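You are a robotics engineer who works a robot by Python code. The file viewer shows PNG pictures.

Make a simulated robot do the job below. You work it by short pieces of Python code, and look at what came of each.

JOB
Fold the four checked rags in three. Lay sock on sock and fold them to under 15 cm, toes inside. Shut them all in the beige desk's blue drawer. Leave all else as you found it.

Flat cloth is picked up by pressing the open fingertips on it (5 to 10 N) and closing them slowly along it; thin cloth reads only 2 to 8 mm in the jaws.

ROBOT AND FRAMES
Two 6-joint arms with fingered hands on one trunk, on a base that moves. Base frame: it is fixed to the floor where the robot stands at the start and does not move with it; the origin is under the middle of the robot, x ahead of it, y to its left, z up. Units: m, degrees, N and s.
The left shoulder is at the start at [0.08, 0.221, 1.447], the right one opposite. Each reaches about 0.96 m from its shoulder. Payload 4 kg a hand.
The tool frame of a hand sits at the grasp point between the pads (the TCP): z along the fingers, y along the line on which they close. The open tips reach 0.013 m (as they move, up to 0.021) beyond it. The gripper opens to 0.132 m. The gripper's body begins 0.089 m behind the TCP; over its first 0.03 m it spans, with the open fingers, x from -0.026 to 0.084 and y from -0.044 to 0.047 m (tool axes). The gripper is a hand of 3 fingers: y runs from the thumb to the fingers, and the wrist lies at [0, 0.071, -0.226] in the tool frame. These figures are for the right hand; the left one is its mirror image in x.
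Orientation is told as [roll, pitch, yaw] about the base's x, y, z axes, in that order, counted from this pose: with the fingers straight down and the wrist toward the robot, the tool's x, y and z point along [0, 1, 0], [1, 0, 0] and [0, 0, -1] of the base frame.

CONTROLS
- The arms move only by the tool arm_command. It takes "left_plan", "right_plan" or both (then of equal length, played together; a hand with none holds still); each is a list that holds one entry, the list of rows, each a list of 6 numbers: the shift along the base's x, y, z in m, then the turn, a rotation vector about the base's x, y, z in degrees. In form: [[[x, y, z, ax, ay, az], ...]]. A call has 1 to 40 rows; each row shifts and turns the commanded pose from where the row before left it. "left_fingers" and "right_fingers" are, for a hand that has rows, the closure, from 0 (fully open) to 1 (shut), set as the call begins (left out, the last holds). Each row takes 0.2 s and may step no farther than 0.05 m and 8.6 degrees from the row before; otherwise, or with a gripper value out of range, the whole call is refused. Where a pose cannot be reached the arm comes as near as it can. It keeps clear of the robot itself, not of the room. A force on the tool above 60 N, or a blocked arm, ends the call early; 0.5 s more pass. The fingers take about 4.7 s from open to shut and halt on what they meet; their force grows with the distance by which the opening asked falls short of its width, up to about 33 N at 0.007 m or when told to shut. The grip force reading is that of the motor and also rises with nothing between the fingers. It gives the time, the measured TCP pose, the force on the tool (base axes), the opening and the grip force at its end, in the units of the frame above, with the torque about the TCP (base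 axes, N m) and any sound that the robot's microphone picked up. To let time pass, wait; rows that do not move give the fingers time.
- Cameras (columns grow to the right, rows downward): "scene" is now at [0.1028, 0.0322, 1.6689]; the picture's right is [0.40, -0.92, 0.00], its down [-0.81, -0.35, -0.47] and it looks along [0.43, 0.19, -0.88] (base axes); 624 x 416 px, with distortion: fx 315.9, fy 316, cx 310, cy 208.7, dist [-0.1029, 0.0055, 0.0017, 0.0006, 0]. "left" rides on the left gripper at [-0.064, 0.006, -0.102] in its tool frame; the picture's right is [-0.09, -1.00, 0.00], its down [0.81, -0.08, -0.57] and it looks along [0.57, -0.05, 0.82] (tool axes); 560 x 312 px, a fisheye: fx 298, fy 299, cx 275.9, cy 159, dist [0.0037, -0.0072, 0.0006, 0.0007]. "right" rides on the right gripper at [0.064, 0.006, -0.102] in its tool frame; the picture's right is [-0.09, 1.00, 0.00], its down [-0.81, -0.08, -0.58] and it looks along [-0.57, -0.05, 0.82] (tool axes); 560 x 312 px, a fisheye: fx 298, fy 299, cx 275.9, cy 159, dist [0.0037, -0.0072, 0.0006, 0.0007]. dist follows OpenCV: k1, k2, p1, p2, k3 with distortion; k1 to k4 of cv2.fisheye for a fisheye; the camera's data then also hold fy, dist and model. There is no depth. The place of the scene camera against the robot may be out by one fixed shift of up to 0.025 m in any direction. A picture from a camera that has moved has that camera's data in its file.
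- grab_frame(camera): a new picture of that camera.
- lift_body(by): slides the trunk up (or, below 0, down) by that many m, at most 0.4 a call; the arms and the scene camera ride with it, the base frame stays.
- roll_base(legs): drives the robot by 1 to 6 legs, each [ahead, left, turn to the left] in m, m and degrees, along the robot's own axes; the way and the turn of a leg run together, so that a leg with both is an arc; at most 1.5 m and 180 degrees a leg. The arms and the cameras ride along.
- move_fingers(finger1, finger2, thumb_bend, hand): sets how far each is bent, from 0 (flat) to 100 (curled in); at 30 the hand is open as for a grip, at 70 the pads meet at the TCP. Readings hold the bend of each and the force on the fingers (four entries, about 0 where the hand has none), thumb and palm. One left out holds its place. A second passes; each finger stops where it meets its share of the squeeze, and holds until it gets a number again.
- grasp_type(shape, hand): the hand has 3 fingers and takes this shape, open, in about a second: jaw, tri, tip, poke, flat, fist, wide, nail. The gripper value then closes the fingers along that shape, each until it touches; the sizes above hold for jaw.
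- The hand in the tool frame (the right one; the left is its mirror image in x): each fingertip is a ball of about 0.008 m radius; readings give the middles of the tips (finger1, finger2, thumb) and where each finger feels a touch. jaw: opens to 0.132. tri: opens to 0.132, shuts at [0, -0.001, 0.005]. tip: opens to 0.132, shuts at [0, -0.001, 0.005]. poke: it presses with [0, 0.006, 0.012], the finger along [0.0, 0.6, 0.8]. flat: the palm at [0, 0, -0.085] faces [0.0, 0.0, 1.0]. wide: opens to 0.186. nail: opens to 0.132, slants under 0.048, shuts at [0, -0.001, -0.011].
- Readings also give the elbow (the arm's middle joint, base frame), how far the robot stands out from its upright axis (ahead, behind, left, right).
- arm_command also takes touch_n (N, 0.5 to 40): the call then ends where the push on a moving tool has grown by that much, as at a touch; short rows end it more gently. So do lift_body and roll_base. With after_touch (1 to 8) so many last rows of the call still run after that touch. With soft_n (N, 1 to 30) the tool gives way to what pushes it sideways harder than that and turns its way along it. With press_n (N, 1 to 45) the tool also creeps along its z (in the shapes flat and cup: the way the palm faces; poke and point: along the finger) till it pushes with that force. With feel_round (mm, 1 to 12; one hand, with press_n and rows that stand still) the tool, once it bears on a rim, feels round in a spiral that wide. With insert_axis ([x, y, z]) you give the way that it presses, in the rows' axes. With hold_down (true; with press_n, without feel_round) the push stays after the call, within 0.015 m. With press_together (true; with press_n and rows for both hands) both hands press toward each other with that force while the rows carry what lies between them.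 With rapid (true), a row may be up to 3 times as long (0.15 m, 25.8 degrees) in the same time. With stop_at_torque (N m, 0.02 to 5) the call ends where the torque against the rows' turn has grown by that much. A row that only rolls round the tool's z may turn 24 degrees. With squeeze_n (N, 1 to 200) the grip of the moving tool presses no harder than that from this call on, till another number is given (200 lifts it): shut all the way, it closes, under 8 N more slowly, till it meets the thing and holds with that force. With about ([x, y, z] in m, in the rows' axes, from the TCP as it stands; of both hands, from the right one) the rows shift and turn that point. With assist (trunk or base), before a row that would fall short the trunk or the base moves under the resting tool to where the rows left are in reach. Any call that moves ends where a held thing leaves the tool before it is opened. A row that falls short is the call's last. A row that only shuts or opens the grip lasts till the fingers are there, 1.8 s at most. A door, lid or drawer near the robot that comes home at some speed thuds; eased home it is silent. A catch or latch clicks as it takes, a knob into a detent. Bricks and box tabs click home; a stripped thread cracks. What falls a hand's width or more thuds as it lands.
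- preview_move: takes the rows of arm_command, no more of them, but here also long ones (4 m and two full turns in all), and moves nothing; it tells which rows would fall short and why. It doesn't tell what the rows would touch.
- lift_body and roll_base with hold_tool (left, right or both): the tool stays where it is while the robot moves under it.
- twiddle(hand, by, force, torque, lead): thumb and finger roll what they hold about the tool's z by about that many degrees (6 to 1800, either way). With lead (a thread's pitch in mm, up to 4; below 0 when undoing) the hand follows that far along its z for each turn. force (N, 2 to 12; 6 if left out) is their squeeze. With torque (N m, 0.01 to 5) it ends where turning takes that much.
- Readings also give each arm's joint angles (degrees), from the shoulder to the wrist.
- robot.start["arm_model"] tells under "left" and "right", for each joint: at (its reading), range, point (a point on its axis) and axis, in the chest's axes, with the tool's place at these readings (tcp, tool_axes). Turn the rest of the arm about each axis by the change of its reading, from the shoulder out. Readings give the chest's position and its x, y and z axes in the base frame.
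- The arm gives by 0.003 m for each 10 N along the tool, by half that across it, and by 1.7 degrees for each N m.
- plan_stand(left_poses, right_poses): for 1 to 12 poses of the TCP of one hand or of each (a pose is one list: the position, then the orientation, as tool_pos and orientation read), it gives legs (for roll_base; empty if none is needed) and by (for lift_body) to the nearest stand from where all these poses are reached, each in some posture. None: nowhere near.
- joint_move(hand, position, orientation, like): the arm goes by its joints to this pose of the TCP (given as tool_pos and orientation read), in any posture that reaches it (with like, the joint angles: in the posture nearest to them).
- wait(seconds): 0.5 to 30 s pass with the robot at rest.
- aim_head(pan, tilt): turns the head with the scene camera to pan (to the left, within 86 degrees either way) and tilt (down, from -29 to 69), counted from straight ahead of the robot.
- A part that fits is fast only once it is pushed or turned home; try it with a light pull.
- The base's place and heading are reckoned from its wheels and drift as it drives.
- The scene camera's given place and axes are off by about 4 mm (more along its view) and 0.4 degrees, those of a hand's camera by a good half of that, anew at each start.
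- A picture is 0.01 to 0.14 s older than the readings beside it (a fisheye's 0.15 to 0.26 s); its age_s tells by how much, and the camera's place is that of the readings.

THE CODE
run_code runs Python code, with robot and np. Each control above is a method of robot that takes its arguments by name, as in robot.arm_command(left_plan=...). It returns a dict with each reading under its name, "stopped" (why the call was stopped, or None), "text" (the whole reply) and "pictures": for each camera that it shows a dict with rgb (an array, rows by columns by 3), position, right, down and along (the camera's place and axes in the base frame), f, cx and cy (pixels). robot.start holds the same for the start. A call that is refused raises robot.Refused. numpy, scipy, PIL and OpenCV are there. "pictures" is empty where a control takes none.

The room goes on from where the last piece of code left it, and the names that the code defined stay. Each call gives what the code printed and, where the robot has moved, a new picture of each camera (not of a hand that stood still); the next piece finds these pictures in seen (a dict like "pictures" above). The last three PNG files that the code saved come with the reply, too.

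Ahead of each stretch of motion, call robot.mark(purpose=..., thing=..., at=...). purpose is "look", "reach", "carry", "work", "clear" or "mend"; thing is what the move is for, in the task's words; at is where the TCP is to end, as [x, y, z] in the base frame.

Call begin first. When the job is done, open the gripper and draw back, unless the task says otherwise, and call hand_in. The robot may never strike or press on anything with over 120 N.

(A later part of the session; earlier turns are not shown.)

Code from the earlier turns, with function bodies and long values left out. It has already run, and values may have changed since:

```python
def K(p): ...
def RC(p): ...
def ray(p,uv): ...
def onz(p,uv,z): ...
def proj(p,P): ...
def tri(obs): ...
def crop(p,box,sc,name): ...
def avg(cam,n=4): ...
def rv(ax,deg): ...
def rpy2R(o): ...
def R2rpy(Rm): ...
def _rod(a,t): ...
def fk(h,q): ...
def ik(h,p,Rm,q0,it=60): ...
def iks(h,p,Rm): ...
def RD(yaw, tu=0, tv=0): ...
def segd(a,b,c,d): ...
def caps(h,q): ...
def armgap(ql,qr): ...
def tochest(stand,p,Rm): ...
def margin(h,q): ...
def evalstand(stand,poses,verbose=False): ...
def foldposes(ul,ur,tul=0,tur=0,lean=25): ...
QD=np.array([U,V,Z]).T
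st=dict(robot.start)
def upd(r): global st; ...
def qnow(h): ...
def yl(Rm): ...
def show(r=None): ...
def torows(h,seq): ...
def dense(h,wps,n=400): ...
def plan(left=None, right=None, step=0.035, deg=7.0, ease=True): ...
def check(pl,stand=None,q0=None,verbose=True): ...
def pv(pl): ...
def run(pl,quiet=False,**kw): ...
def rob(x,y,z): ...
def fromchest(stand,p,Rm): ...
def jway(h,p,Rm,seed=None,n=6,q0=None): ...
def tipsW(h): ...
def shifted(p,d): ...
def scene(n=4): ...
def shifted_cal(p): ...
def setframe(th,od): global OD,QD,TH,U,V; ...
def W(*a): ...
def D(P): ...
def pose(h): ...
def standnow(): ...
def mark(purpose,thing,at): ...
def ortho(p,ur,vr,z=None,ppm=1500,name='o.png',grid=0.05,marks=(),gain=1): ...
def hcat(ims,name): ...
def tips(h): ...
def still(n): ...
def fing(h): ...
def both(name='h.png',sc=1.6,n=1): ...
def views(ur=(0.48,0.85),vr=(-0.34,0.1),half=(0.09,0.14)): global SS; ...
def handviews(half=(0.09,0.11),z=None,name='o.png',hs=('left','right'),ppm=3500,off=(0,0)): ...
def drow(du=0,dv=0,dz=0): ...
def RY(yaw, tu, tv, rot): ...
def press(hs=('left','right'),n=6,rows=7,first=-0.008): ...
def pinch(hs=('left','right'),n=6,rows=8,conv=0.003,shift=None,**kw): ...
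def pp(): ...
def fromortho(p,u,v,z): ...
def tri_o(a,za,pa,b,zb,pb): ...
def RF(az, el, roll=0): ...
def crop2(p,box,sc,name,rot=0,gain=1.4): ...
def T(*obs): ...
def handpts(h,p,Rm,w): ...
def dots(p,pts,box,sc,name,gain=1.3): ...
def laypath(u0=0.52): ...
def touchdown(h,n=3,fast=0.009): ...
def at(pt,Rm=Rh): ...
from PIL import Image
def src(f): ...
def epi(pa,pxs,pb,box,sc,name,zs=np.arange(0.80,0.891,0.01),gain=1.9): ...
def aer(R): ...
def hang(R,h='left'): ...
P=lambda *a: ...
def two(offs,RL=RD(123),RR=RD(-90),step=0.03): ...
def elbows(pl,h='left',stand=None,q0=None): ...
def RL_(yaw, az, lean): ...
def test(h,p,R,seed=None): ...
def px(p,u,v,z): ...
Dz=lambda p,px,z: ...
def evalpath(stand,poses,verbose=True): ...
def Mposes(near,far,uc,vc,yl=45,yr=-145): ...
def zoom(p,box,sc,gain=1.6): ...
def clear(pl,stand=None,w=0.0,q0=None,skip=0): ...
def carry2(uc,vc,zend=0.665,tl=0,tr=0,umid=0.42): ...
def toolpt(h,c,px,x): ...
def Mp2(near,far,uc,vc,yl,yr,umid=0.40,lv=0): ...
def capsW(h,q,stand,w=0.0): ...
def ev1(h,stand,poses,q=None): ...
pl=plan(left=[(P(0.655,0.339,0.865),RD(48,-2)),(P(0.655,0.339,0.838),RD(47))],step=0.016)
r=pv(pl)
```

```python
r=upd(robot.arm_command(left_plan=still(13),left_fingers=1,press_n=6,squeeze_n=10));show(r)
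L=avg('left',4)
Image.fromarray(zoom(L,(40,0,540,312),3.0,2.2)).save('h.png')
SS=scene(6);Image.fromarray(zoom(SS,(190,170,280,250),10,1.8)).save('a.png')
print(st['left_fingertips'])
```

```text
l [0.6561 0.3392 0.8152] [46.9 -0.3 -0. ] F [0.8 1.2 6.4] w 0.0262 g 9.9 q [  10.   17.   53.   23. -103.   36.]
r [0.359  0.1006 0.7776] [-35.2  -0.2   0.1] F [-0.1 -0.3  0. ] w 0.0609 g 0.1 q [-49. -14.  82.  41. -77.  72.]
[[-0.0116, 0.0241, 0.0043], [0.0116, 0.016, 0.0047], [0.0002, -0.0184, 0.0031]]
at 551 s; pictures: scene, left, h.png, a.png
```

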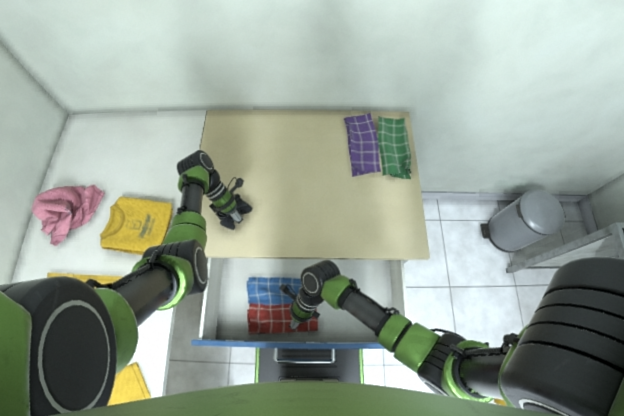

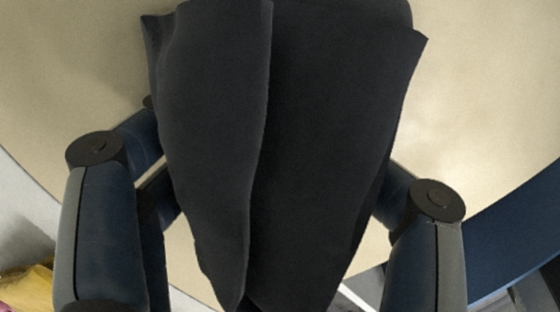

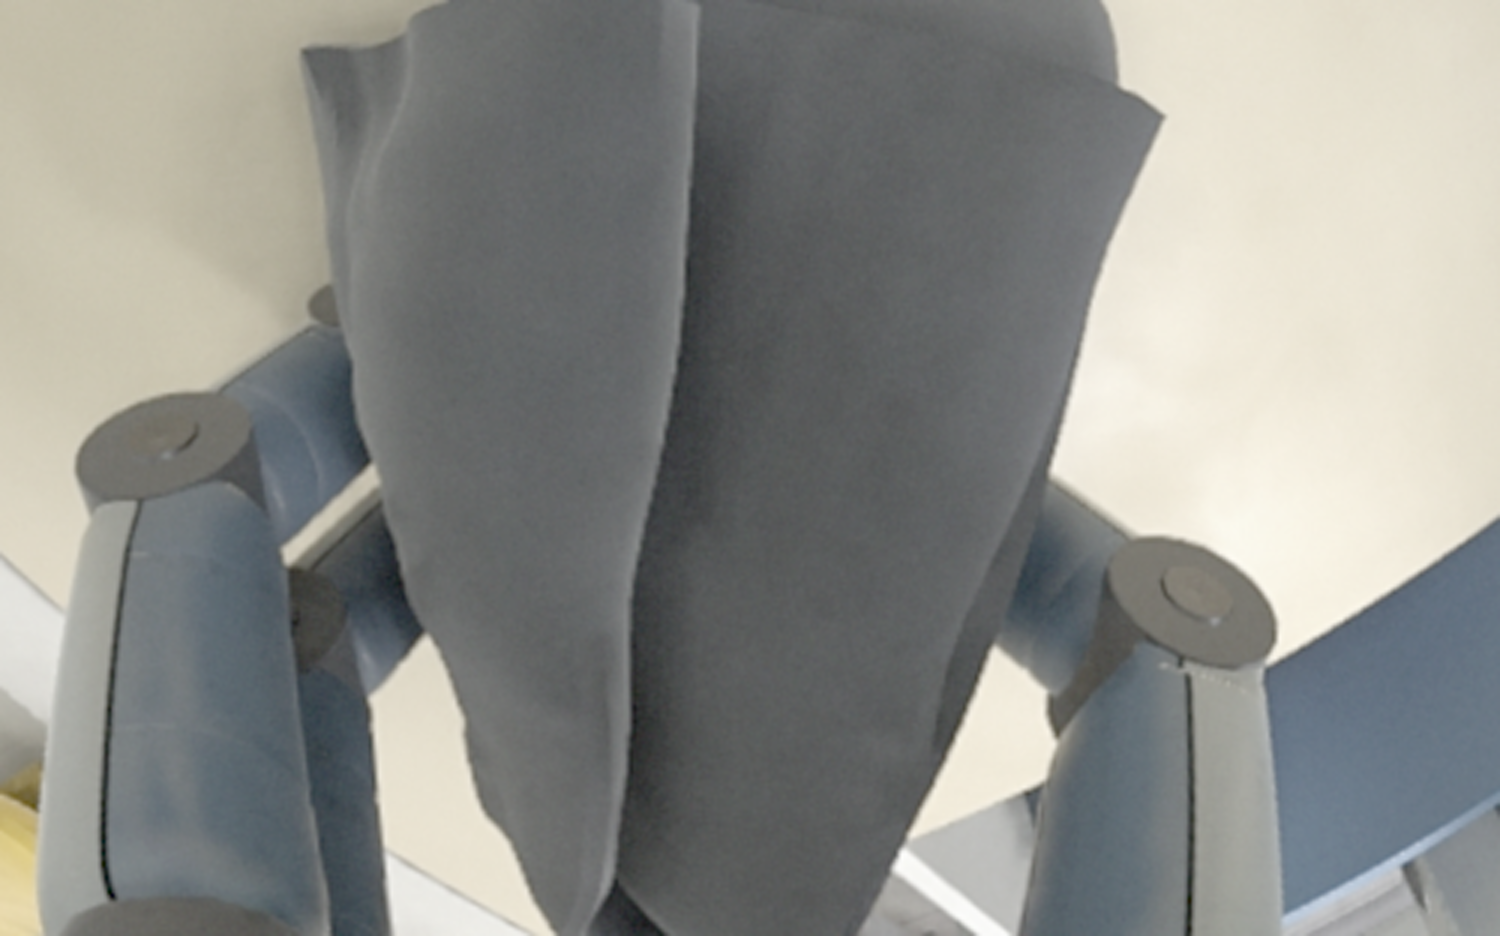

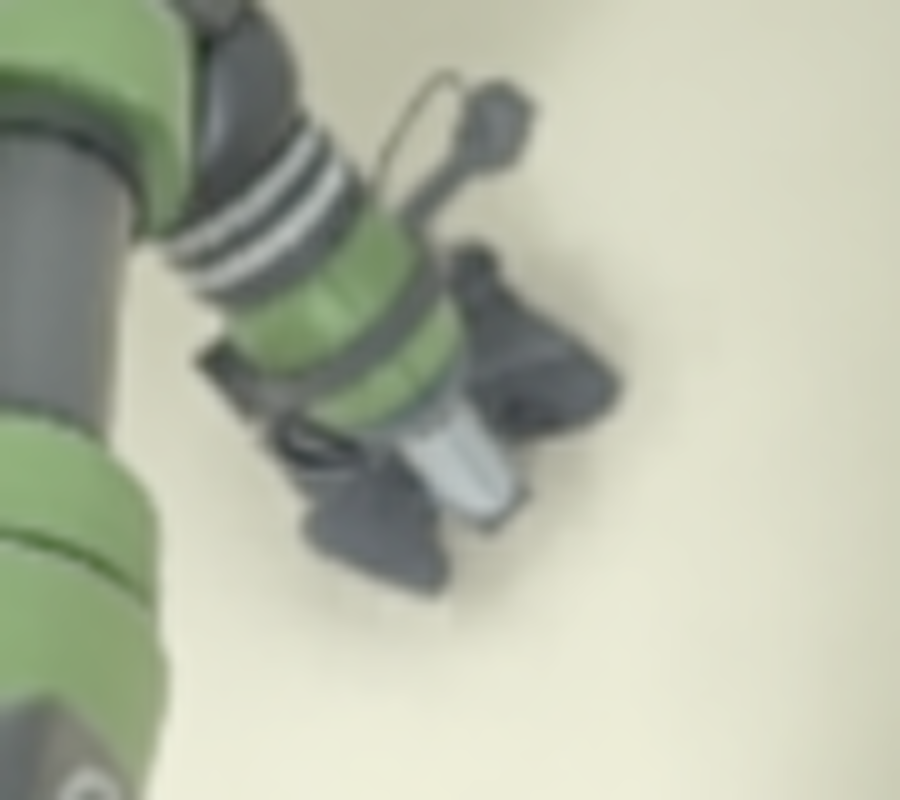

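```python
mark('carry','socks',(0.39,0.345,0.63))
pl=plan(left=[(P(0.655,0.339,0.835),RD(47,-1)),(P(0.645,0.339,0.865),RD(46,-6))],step=0.012)
check(pl);r=pv(pl)
if 'every row' in r['text']:
    run(pl)
    L=avg('left',4)
    Image.fromarray(zoom(L,(40,0,540,312),2.4,2.2)).save('h.png')
    SS=scene(6);Image.fromarray(zoom(SS,(185,170,275,250),10,1.8)).save('a.png')
    Rr_=avg('right',2)
```

```text
rows 6 {'left': {'margin': 5, 'err': 0.0001, 'jump': 5, 'q': [11.0, 8.0, 75.0, 24.0, -110.0, 37.0]}} gap 0.186 max u 0.756
every row is in reach
left fingertips at the last pose, as now bent (base frame): [[0.494, 0.571, 0.862], [0.469, 0.573, 0.859], [0.466, 0.536, 0.859]]
l [0.6444 0.339  0.8637] [46.  -5.7  0.1] F [ 0.4  0.2 -0.3] w 0.0254 g 9.8 q [  11.    8.   75.   24. -110.   37.]
r [0.3592 0.1007 0.7776] [-35.2  -0.2   0.1] F [-0.1 -0.1  0. ] w 0.0609 g 0.0 q [-49. -14.  82.  41. -77.  72.]
at 553 s; pictures: scene, left, h.png, a.png
```

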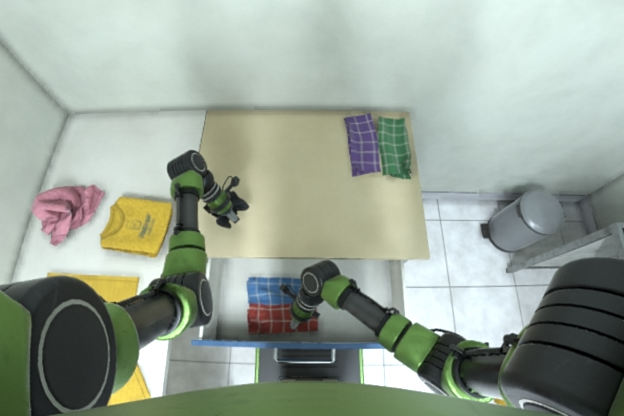

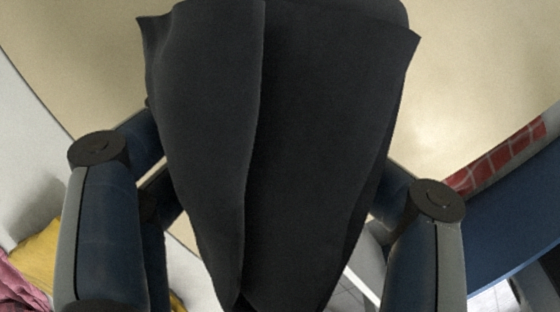

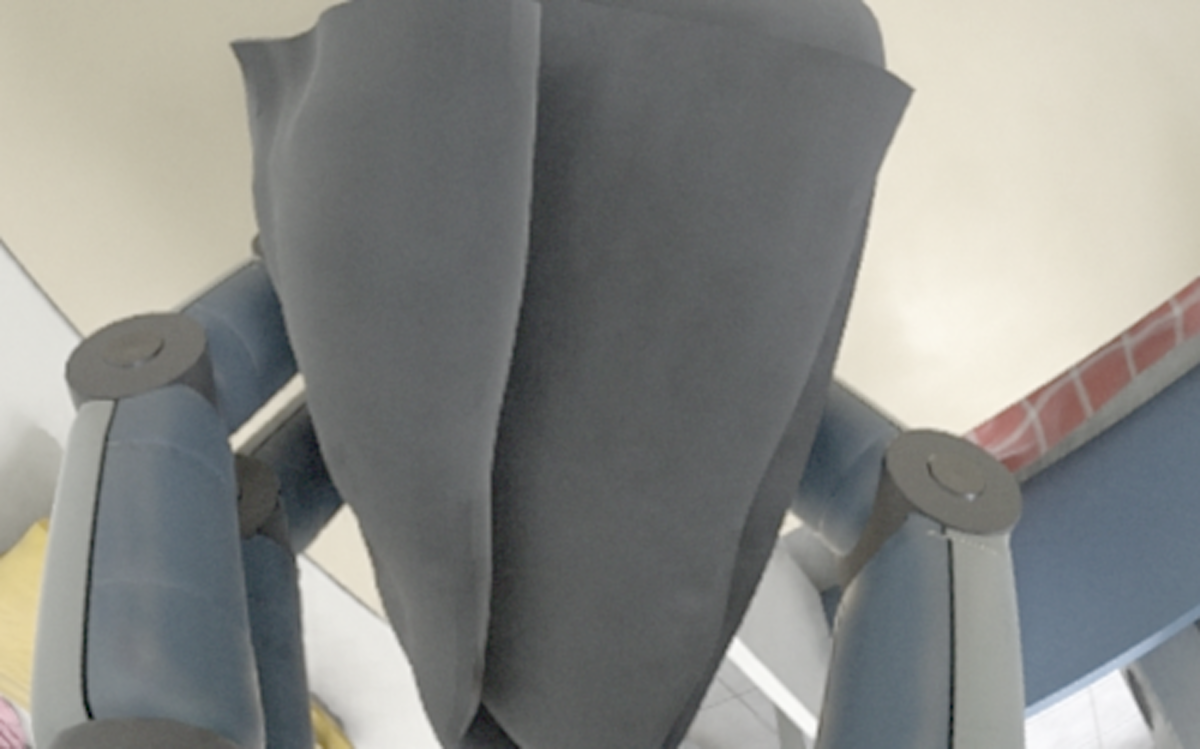

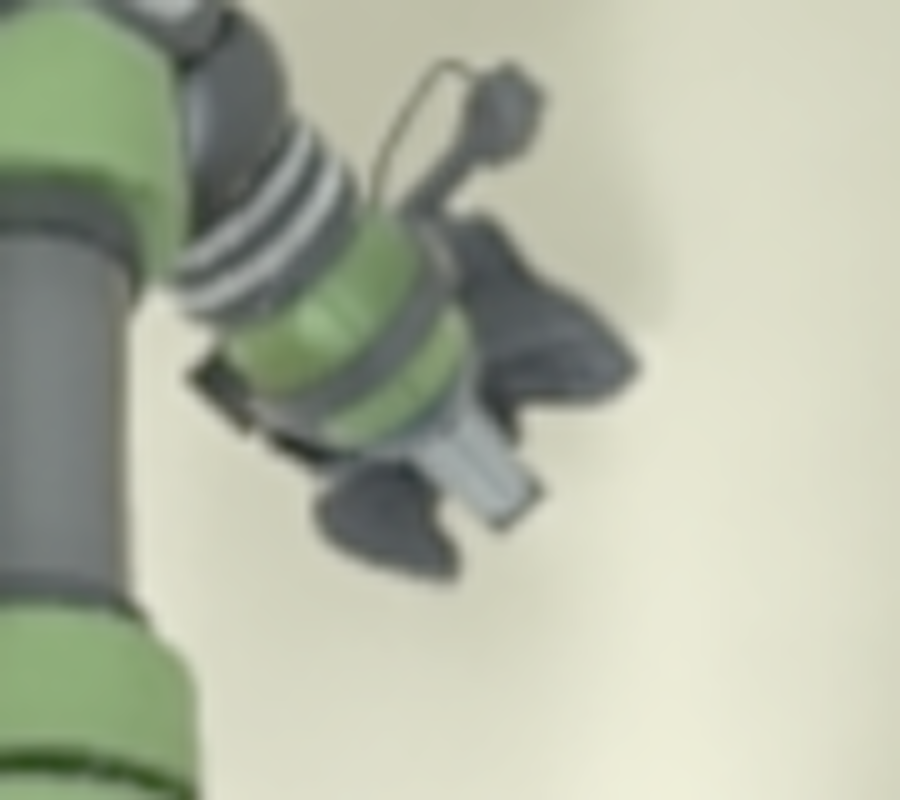

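```python
pl=plan(left=[(P(0.57,0.335,0.872),RD(36,-13)),(P(0.47,0.33,0.858),RD(20,-15)),(P(0.405,0.332,0.795),RD(6,-8)),(P(0.39,0.340,0.72),RD(1,-2)),(P(0.388,0.344,0.652),RD(0))],step=0.027,deg=6)
q,e,g=check(pl);clear(pl,w=0.03,skip=3);r=pv(pl);print(min(e[1][1] for e in elbows(pl)))
if 'every row' in r['text'] and g>0.02:
    run(pl)
    L=avg('left',4)
    Image.fromarray(zoom(L,(0,0,560,312),2.4,2.2)).save('h.png')
    SS=scene(6);ortho(SS,(0.24,0.54),(0.15,0.47),z=0.63,ppm=3000,name='s.png',gain=1.6,grid=0.02)
```

```text
rows 17 {'left': {'margin': 3, 'err': 0.0001, 'jump': 11, 'q': [9.0, -4.0, 44.0, -6.0, -81.0, -6.0]}} gap 0.077 max u 0.706
{('l', 'desk'): (0.046, 16, 3), ('l', 'panel'): (0.049, 14, 8), ('l', 'lwall'): (0.024, 16, 3)}
every row is in reach
left fingertips at the last pose, as now bent (base frame): [[0.259, 0.461, 0.647], [0.244, 0.481, 0.646], [0.216, 0.458, 0.648]]
0.198
l [0.3873 0.3441 0.6519] [ 0.2 -0.2 -0.3] F [-0.1  0.2 -0.2] w 0.0244 g 10.2 q [  9.  -4.  45.  -6. -81.  -6.]
r [0.3592 0.1007 0.7776] [-35.2  -0.2   0.1] F [-0.5 -0.4  0.2] w 0.0609 g 0.1 q [-49. -14.  82.  41. -77.  72.]
at 557 s; pictures: scene, left, h.png, s.png
```

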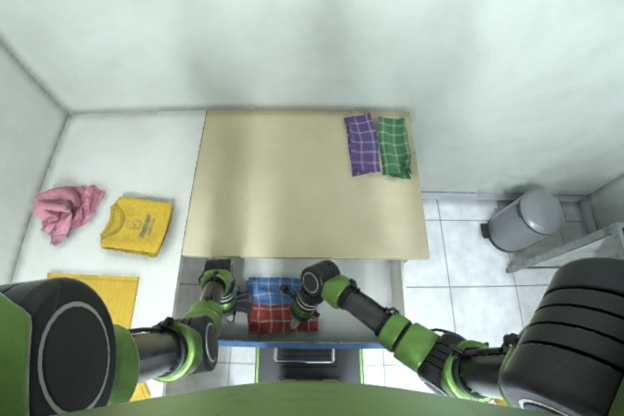

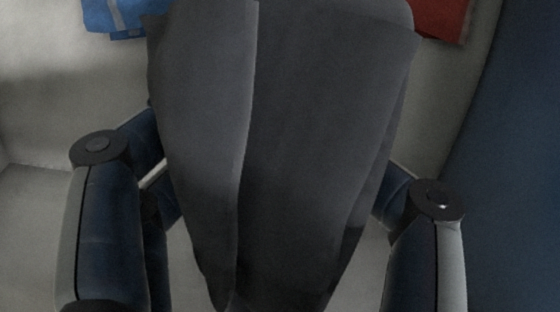

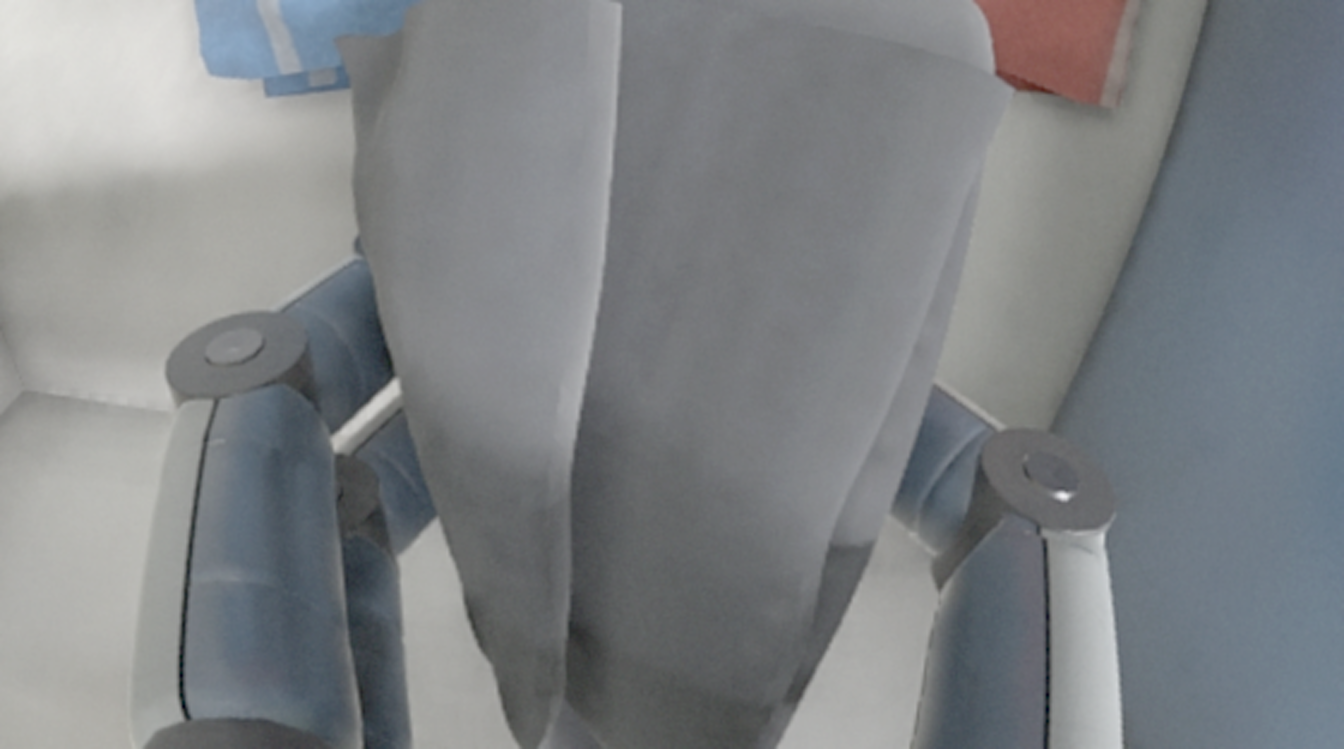

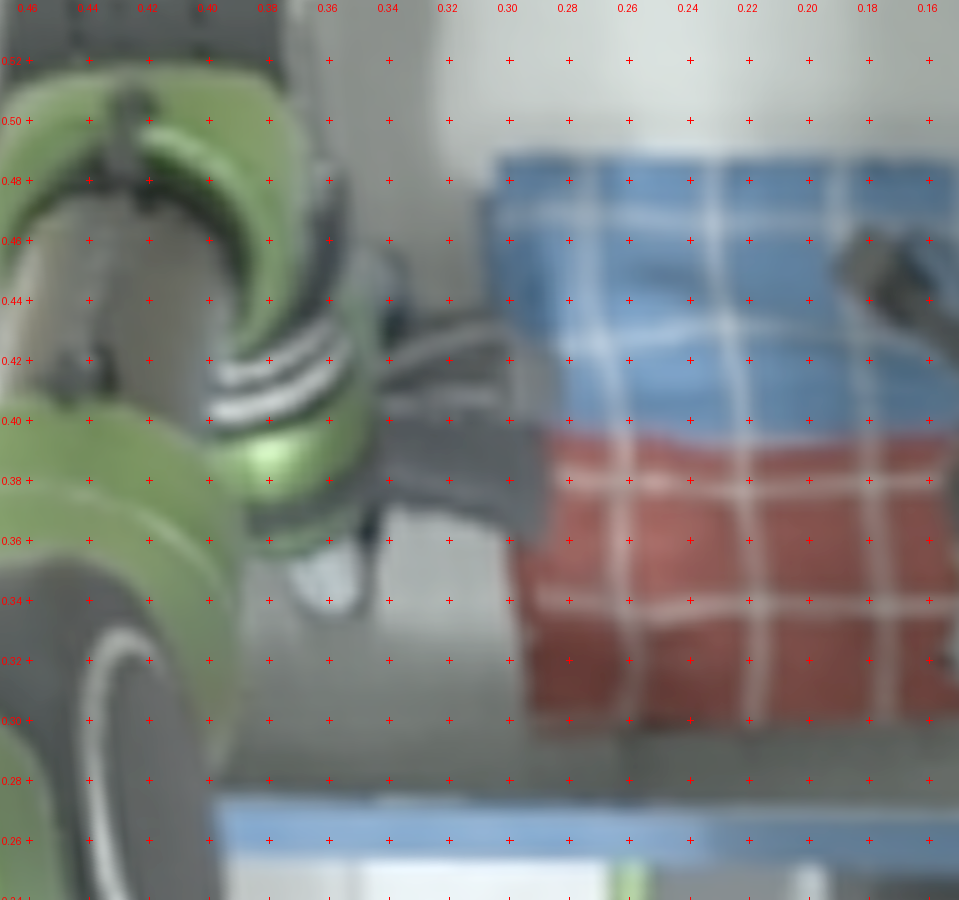

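```python
pl=plan(left=[(P(0.388,0.346,0.632),None)],step=0.01)
r=pv(pl)
if 'every row' in r['text']:
    run(pl,quiet=True)
    press(hs=('left',),n=3.5,rows=4,first=-0.003)
    mark('clear','socks',(0.388,0.346,0.70))
    r=upd(robot.arm_command(left_plan=still(13),left_fingers=0.32,press_n=2.5));show(r)
    L=avg('left',4)
    Image.fromarray(zoom(L,(0,0,560,312),2.4,2.2)).save('h.png')
```

```text
every row is in reach
left fingertips at the last pose, as now bent (base frame): [[0.258, 0.463, 0.628], [0.243, 0.483, 0.627], [0.216, 0.46, 0.629]]
l [0.3879 0.3453 0.6269] [ 0.2 -0.2 -0.3] F [0.3 0.7 1. ] w 0.0244 g 9.8 q [  9.   4.  26.  -6. -70.  -5.]
r [0.3591 0.1006 0.7776] [-35.2  -0.2   0.1] F [-0.5 -0.4  0.3] w 0.0609 g 0.0 q [-49. -14.  82.  41. -77.  72.]
l [0.3883 0.3462 0.6242] [ 0.1 -0.3 -0.2] F [0.2 0.2 0.5] w 0.0916 g 0.0 q [ 10.   6.  23.  -7. -68.  -5.]
r [0.3592 0.1007 0.7776] [-35.2  -0.2   0.1] F [-0.3 -0.2  0.3] w 0.0609 g 0.1 q [-49. -14.  82.  41. -77.  72.]
at 564 s; pictures: scene, left, h.png
```

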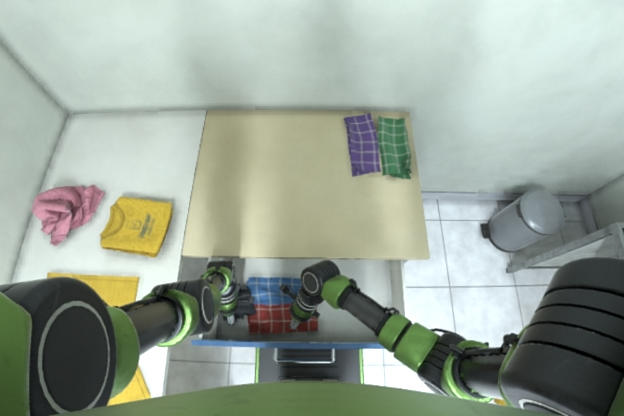

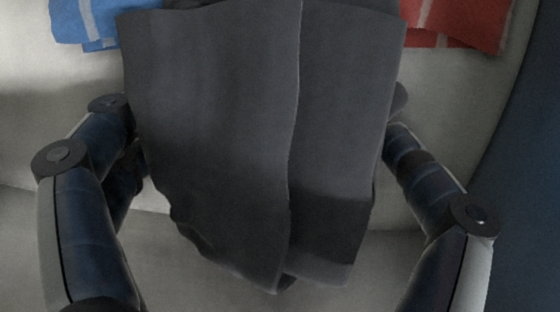

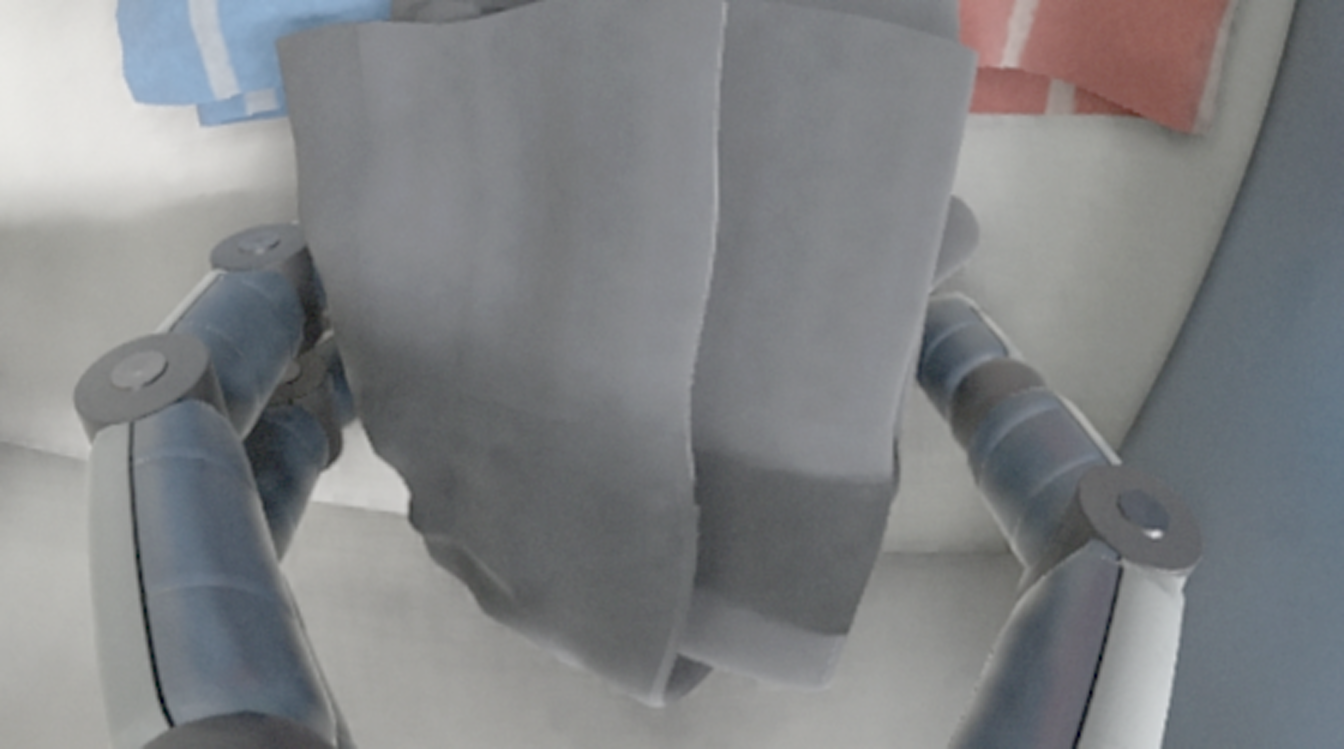

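```python
rr=[drow(dz=0.001)]*6+[drow(dz=0.008)]+[drow(dz=0.015)]*3+[drow(dz=0.008)]
r=robot.preview_move(left_plan=[rr]);print(r['text'][:200])
if 'every row' in r['text']:
    r=upd(robot.arm_command(left_plan=[rr],left_fingers=0.02));show(r)
    L=avg('left',10)
    Image.fromarray(zoom(L,(40,0,540,312),3.0,2.0)).save('h.png')
    ortho(L,(0.30,0.50),(0.26,0.44),z=0.63,ppm=4500,name='o.png',grid=0.02,gain=2.0,marks=tips('left'))
```

```text
every row is in reach
left fingertips at the last pose, as now bent (base frame): [[0.286, 0.474, 0.685], [0.278, 0.497, 0.686], [0.183, 0.447, 0.686]]
l [0.3875 0.3456 0.6917] [ 0.1 -0.2 -0.2] F [ 0.7  0.4 -0.5] w 0.1302 g 0.1 q [ 10. -11.  62.  -6. -90.  -7.]
r [0.3589 0.1007 0.7776] [-35.2  -0.2   0.1] F [-0.1 -0.4  0.2] w 0.0609 g 0.0 q [-49. -14.  82.  41. -77.  72.]
at 566 s; pictures: scene, left, h.png, o.png
```

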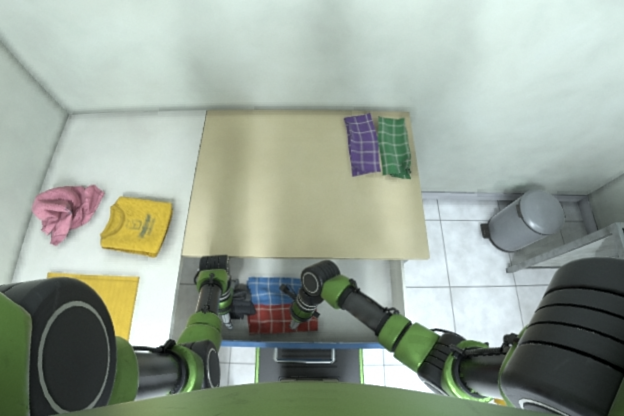

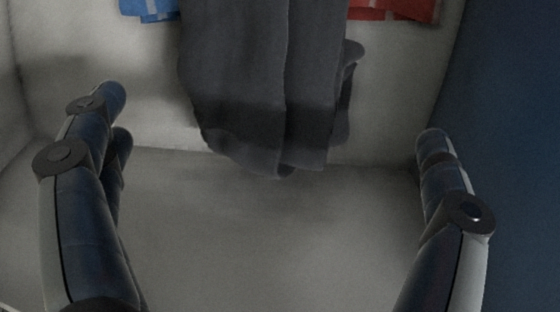

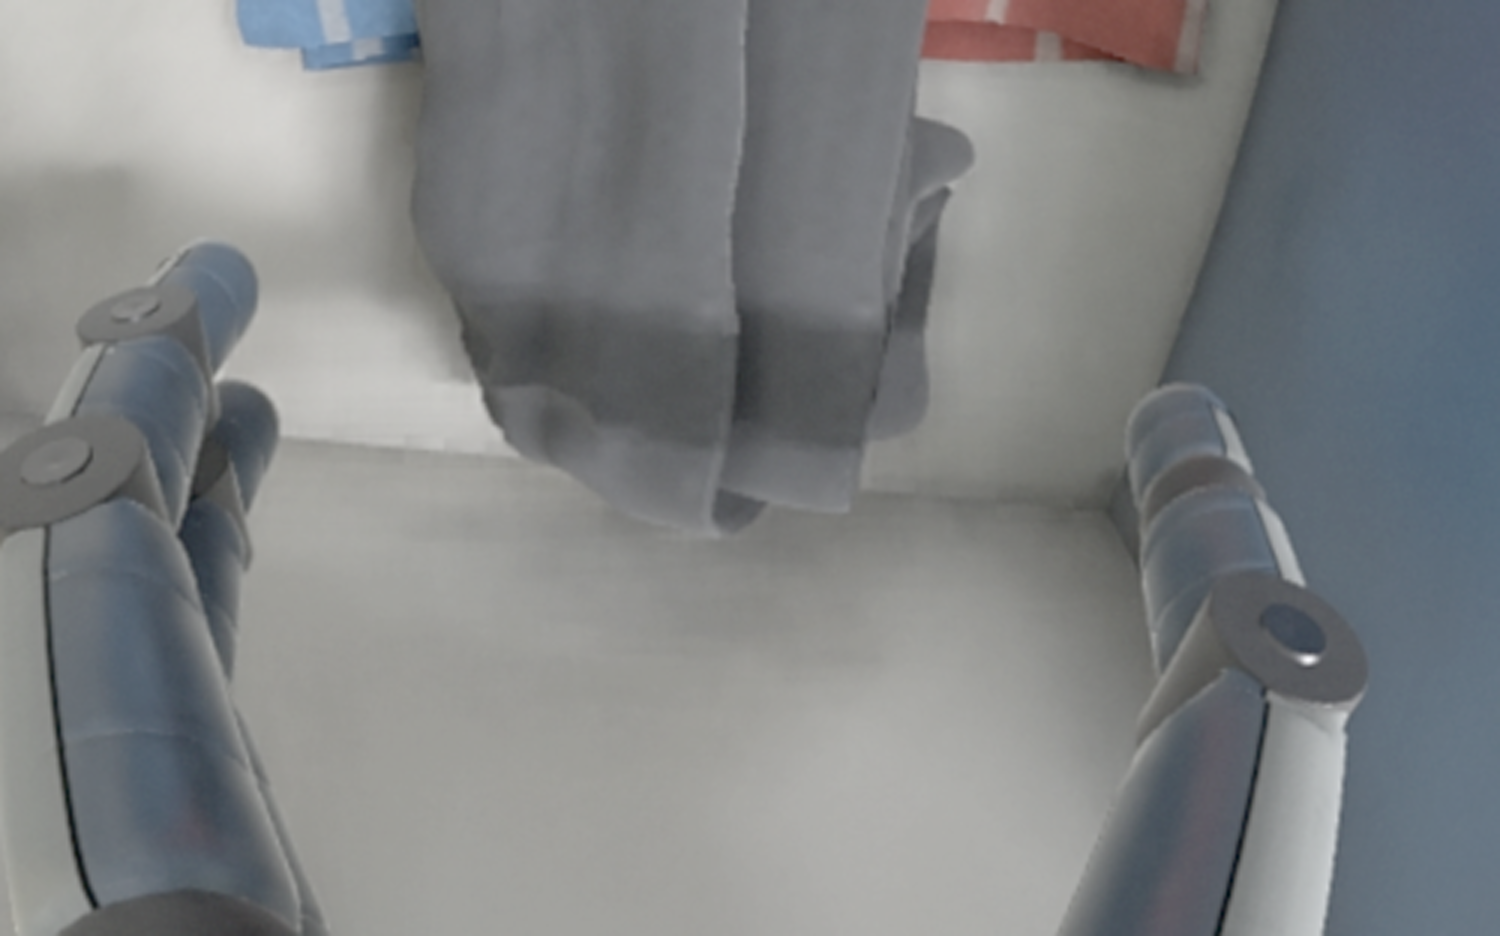

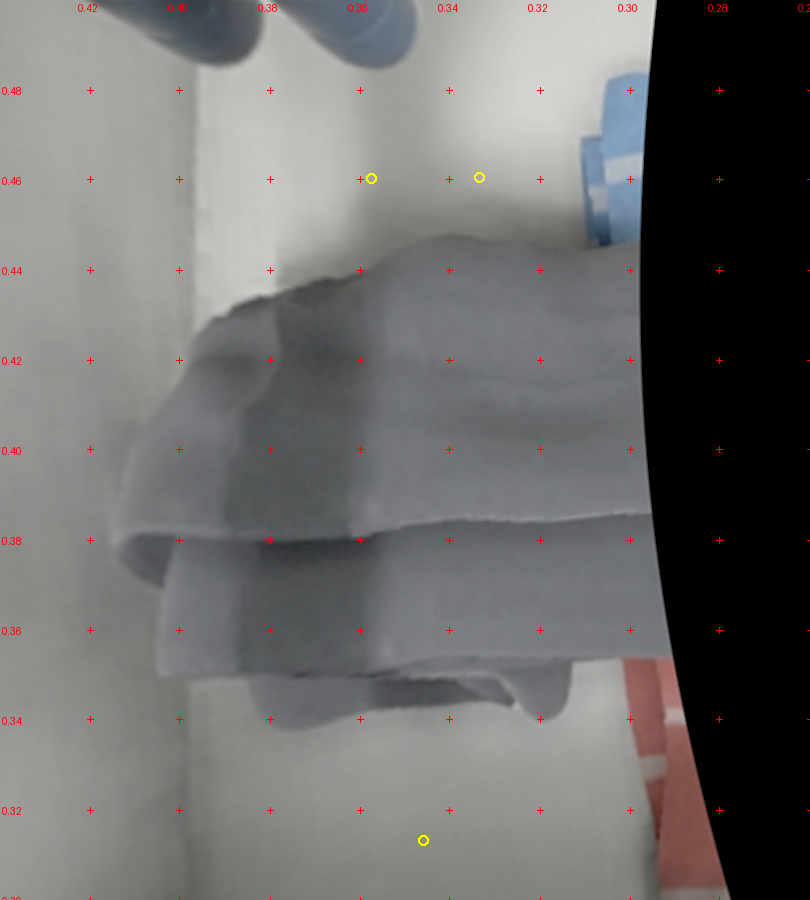

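```python
L1=dict(L);L1['position']=np.array(L['position'])+QD@np.array([0.0008,0.0006,-0.0675])
for n,a,b in [('topfold corner',(274,293),(280,177)),('lower fold corner',(346,286),(324,170)),('top edge at shadow',(290,208),(285,105)),('low edge at shadow',(372,200),(335,106))]:
    print(n,T((L1,a),(L,b)))
for n,a in [('top cuff near corner',(301,0)),('top cuff far corner',(116,16)),('low cuff near',(406,23))]:
    print(n,[Dz(L1,a,z).round(3) for z in (0.635,0.65)])
SS=scene(10);ortho(SS,(0.28,0.52),(0.22,0.45),z=0.64,ppm=4000,name='s.png',gain=2.0,grid=0.02)
```

```text
topfold corner (array([0.3843, 0.3788, 0.6738]), [0.0017, 0.0017])
lower fold corner (array([0.361 , 0.3718, 0.6743]), [0.0003, 0.0003])
top edge at shadow (array([0.3846, 0.3406, 0.6682]), [0.0004, 0.0004])
low edge at shadow (array([0.3592, 0.341 , 0.6625]), [0.0, 0.0])
top cuff near corner [array([0.386, 0.29 , 0.635]), array([0.388, 0.289, 0.65 ])]
top cuff far corner [array([0.446, 0.296, 0.635]), array([0.438, 0.294, 0.65 ])]
low cuff near [array([0.352, 0.291, 0.635]), array([0.359, 0.29 , 0.65 ])]
at 566 s; pictures: s.png
```

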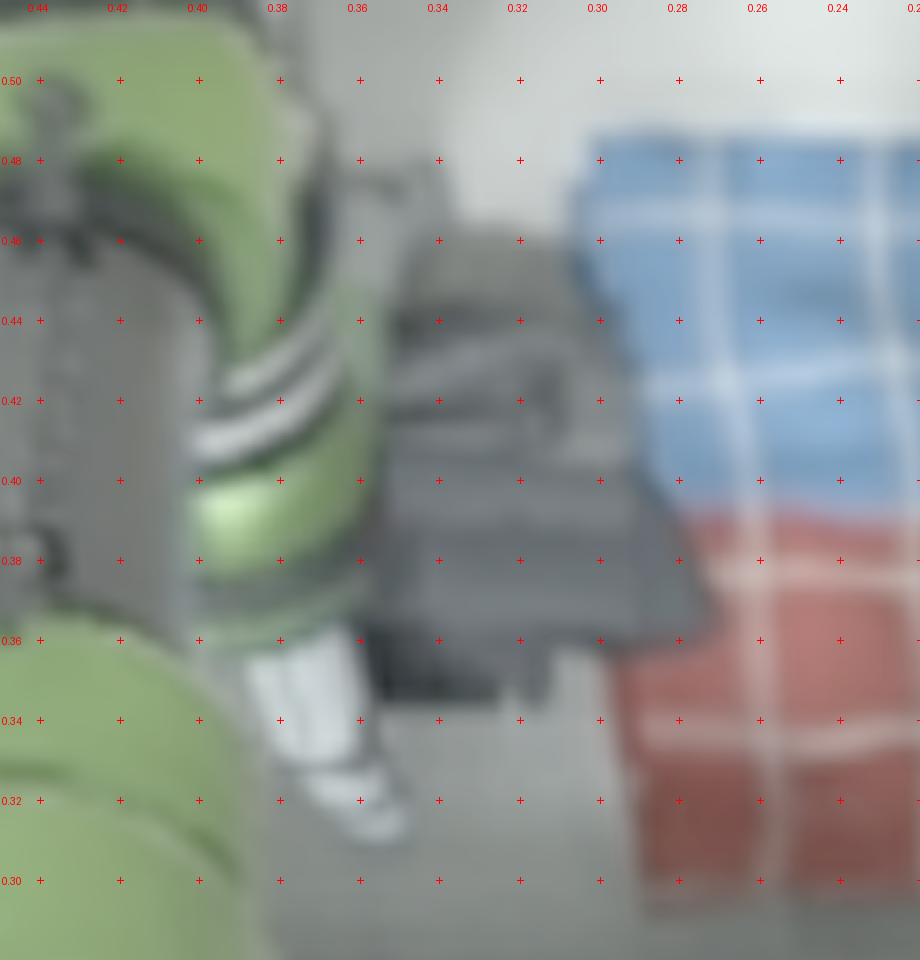

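```python
mark('work','socks',(0.39,0.345,0.64))
R_=pose('left')[1]
pl={'left':[(P(0.3875+0.0225*min(1,(i+1)/8),0.3456,0.6917+0.012*np.sin(np.pi*min(1,(i+1)/14))+0.002),R_) for i in range(14)]}
r=pv(pl)
if 'every row' in r['text']:
    run(pl,left_fingers=0.84)
    L=avg('left',4)
    Image.fromarray(zoom(L,(40,0,540,312),2.6,2.0)).save('h.png')
```

```text
every row is in reach
left fingertips at the last pose, as now bent (base frame): [[0.326, 0.49, 0.688], [0.317, 0.512, 0.688], [0.185, 0.447, 0.689]]
l [0.4102 0.3453 0.6934] [ 0.1 -0.2 -0.3] F [ 0.1  0.8 -0.1] w 0.0199 g 0.0 q [  8.  -8.  60.  -6. -91.  -6.]
r [0.359  0.1006 0.7776] [-35.2  -0.2   0.1] F [-0.4 -0.5  0.3] w 0.0609 g 0.1 q [-49. -14.  82.  41. -77.  72.]
at 570 s; pictures: scene, left, h.png
```

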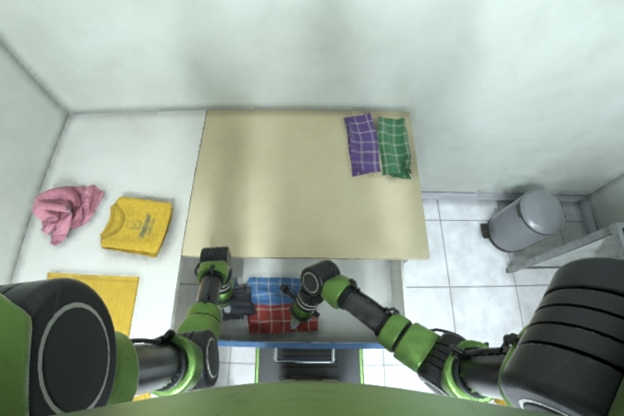

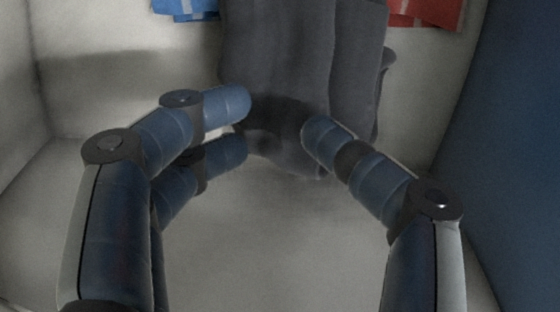

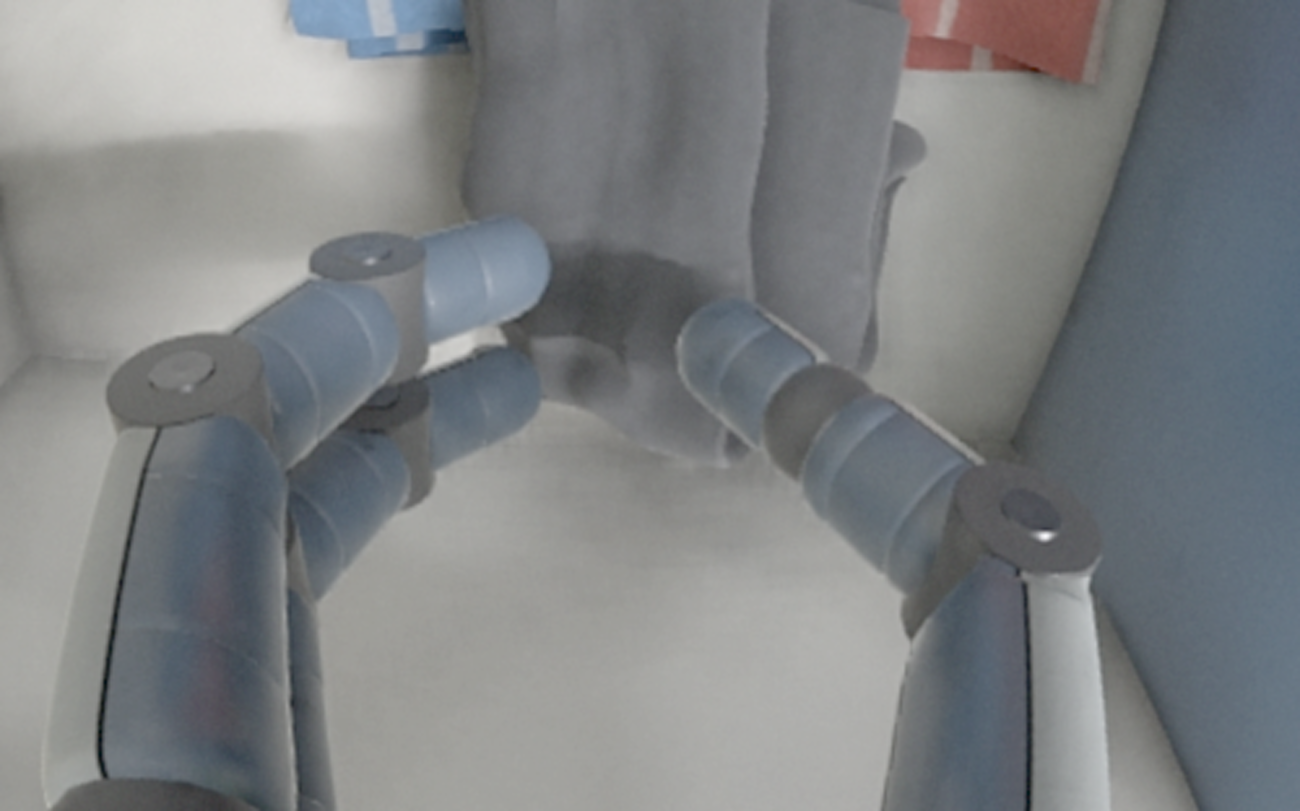

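```python
rr=[drow(-0.002,0,-0.008),drow(-0.002,0,-0.008)]+[drow(-0.004,0,-0.005)]*4+[drow(-0.001,0,-0.004)]*5
r=robot.preview_move(left_plan=[rr]);print(r['text'][:100])
if 'every row' in r['text']:
    r=upd(robot.arm_command(left_plan=[rr],touch_n=3));show(r)
    L=avg('left',4)
    Image.fromarray(zoom(L,(40,0,540,312),2.6,2.0)).save('h.png')
```

```text
every row is in reach
left fingertips at the last pose, as now bent (base frame): [[0.252, 0.46, 0.6
STOPPED: stopped in row 11 (left hand): the force on the tool changed by as much as was asked; the commanded pose now lies on the row's line, as far along as the tool got
l [0.3873 0.3455 0.6447] [ 0.1 -0.3 -0.3] F [1.1 0.3 1.7] w 0.021 g 0.0 q [ 10.  -2.  41.  -6. -78.  -6.]
r [0.359  0.1006 0.7776] [-35.2  -0.2   0.1] F [-0.3 -0.4  0.4] w 0.0609 g 0.1 q [-49. -14.  82.  41. -77.  72.]
at 573 s; pictures: scene, left, h.png
```

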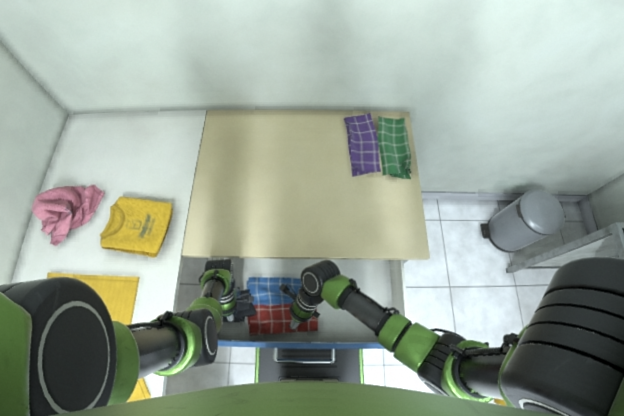

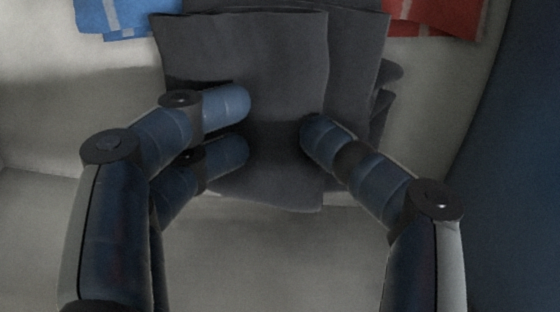

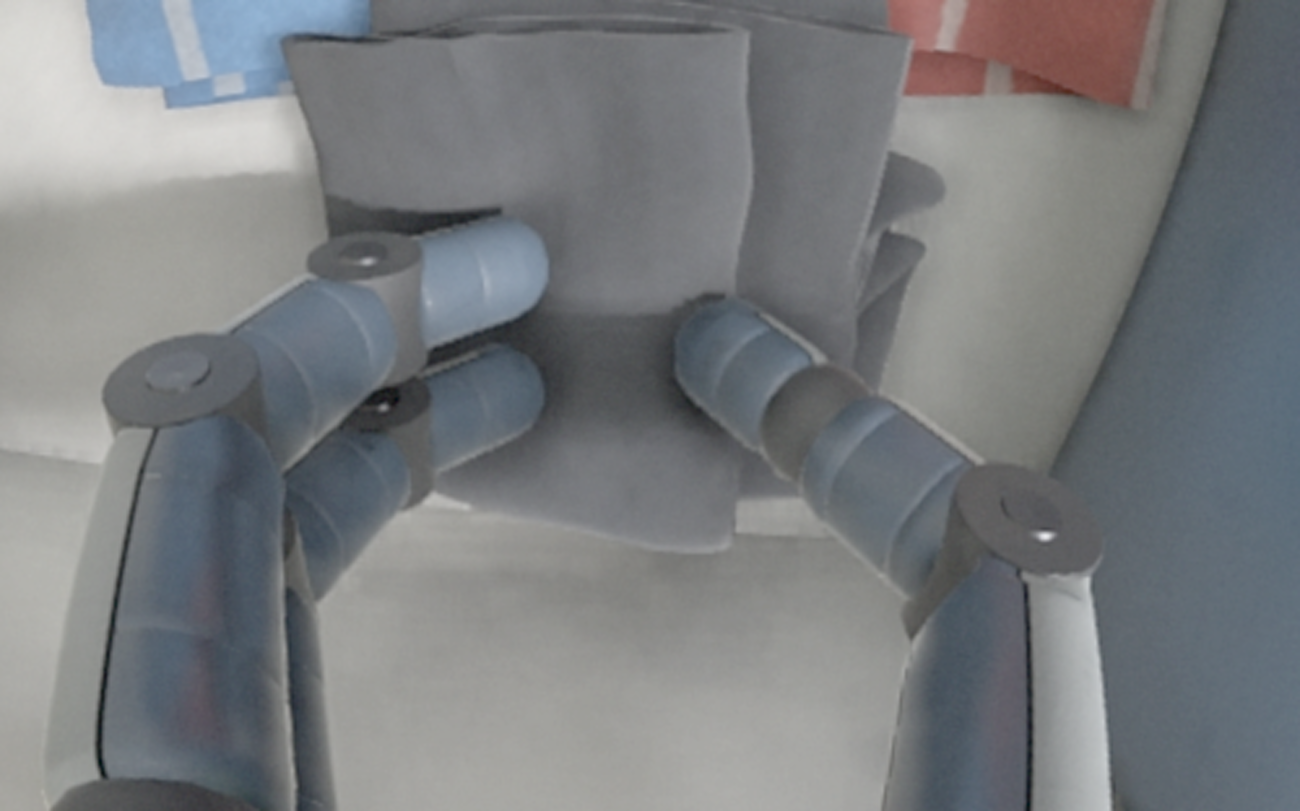

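```python
mark('clear','socks',(0.40,0.33,0.79))
pl=plan(left=[(P(0.387,0.3455,0.675),None),(P(0.392,0.338,0.73),RD(5,-2)),(P(0.40,0.31,0.79),RD(18,-5))],step=0.03)
q,e,g=check(pl);r=pv(pl)
if 'every row' in r['text'] and g>0.02:
    run(pl,left_fingers=0.57)
    L=avg('left',10)
    Image.fromarray(zoom(L,(100,0,480,220),4.0,2.0)).save('h.png')
    SS=scene(10);ortho(SS,(0.24,0.54),(-0.28,0.45),z=0.62,ppm=2200,name='s.png',gain=1.6,grid=0.02)
    Rr_=avg('right',6);Image.fromarray(zoom(Rr_,(0,0,560,312),2.5,1.8)).save('a.png')
```

```text
rows 7 {'left': {'margin': 11, 'err': 0.0001, 'jump': 11, 'q': [6.0, -23.0, 92.0, 8.0, -104.0, 11.0]}} gap 0.060 max u 0.506
every row is in reach
left fingertips at the last pose, as now bent (base frame): [[0.279, 0.44, 0.786], [0.264, 0.458, 0.785], [0.242, 0.425, 0.783]]
l [0.3992 0.31   0.7894] [17.9 -4.9  0.1] F [ 0.1  0.3 -0.6] w 0.0569 g 0.0 q [   6.  -23.   92.    8. -104.   11.]
r [0.3588 0.1006 0.7777] [-35.2  -0.2   0.1] F [-0.4 -0.3  0.2] w 0.0609 g 0.1 q [-49. -14.  82.  41. -77.  72.]
at 575 s; pictures: scene, left, h.png, s.png, a.png
```

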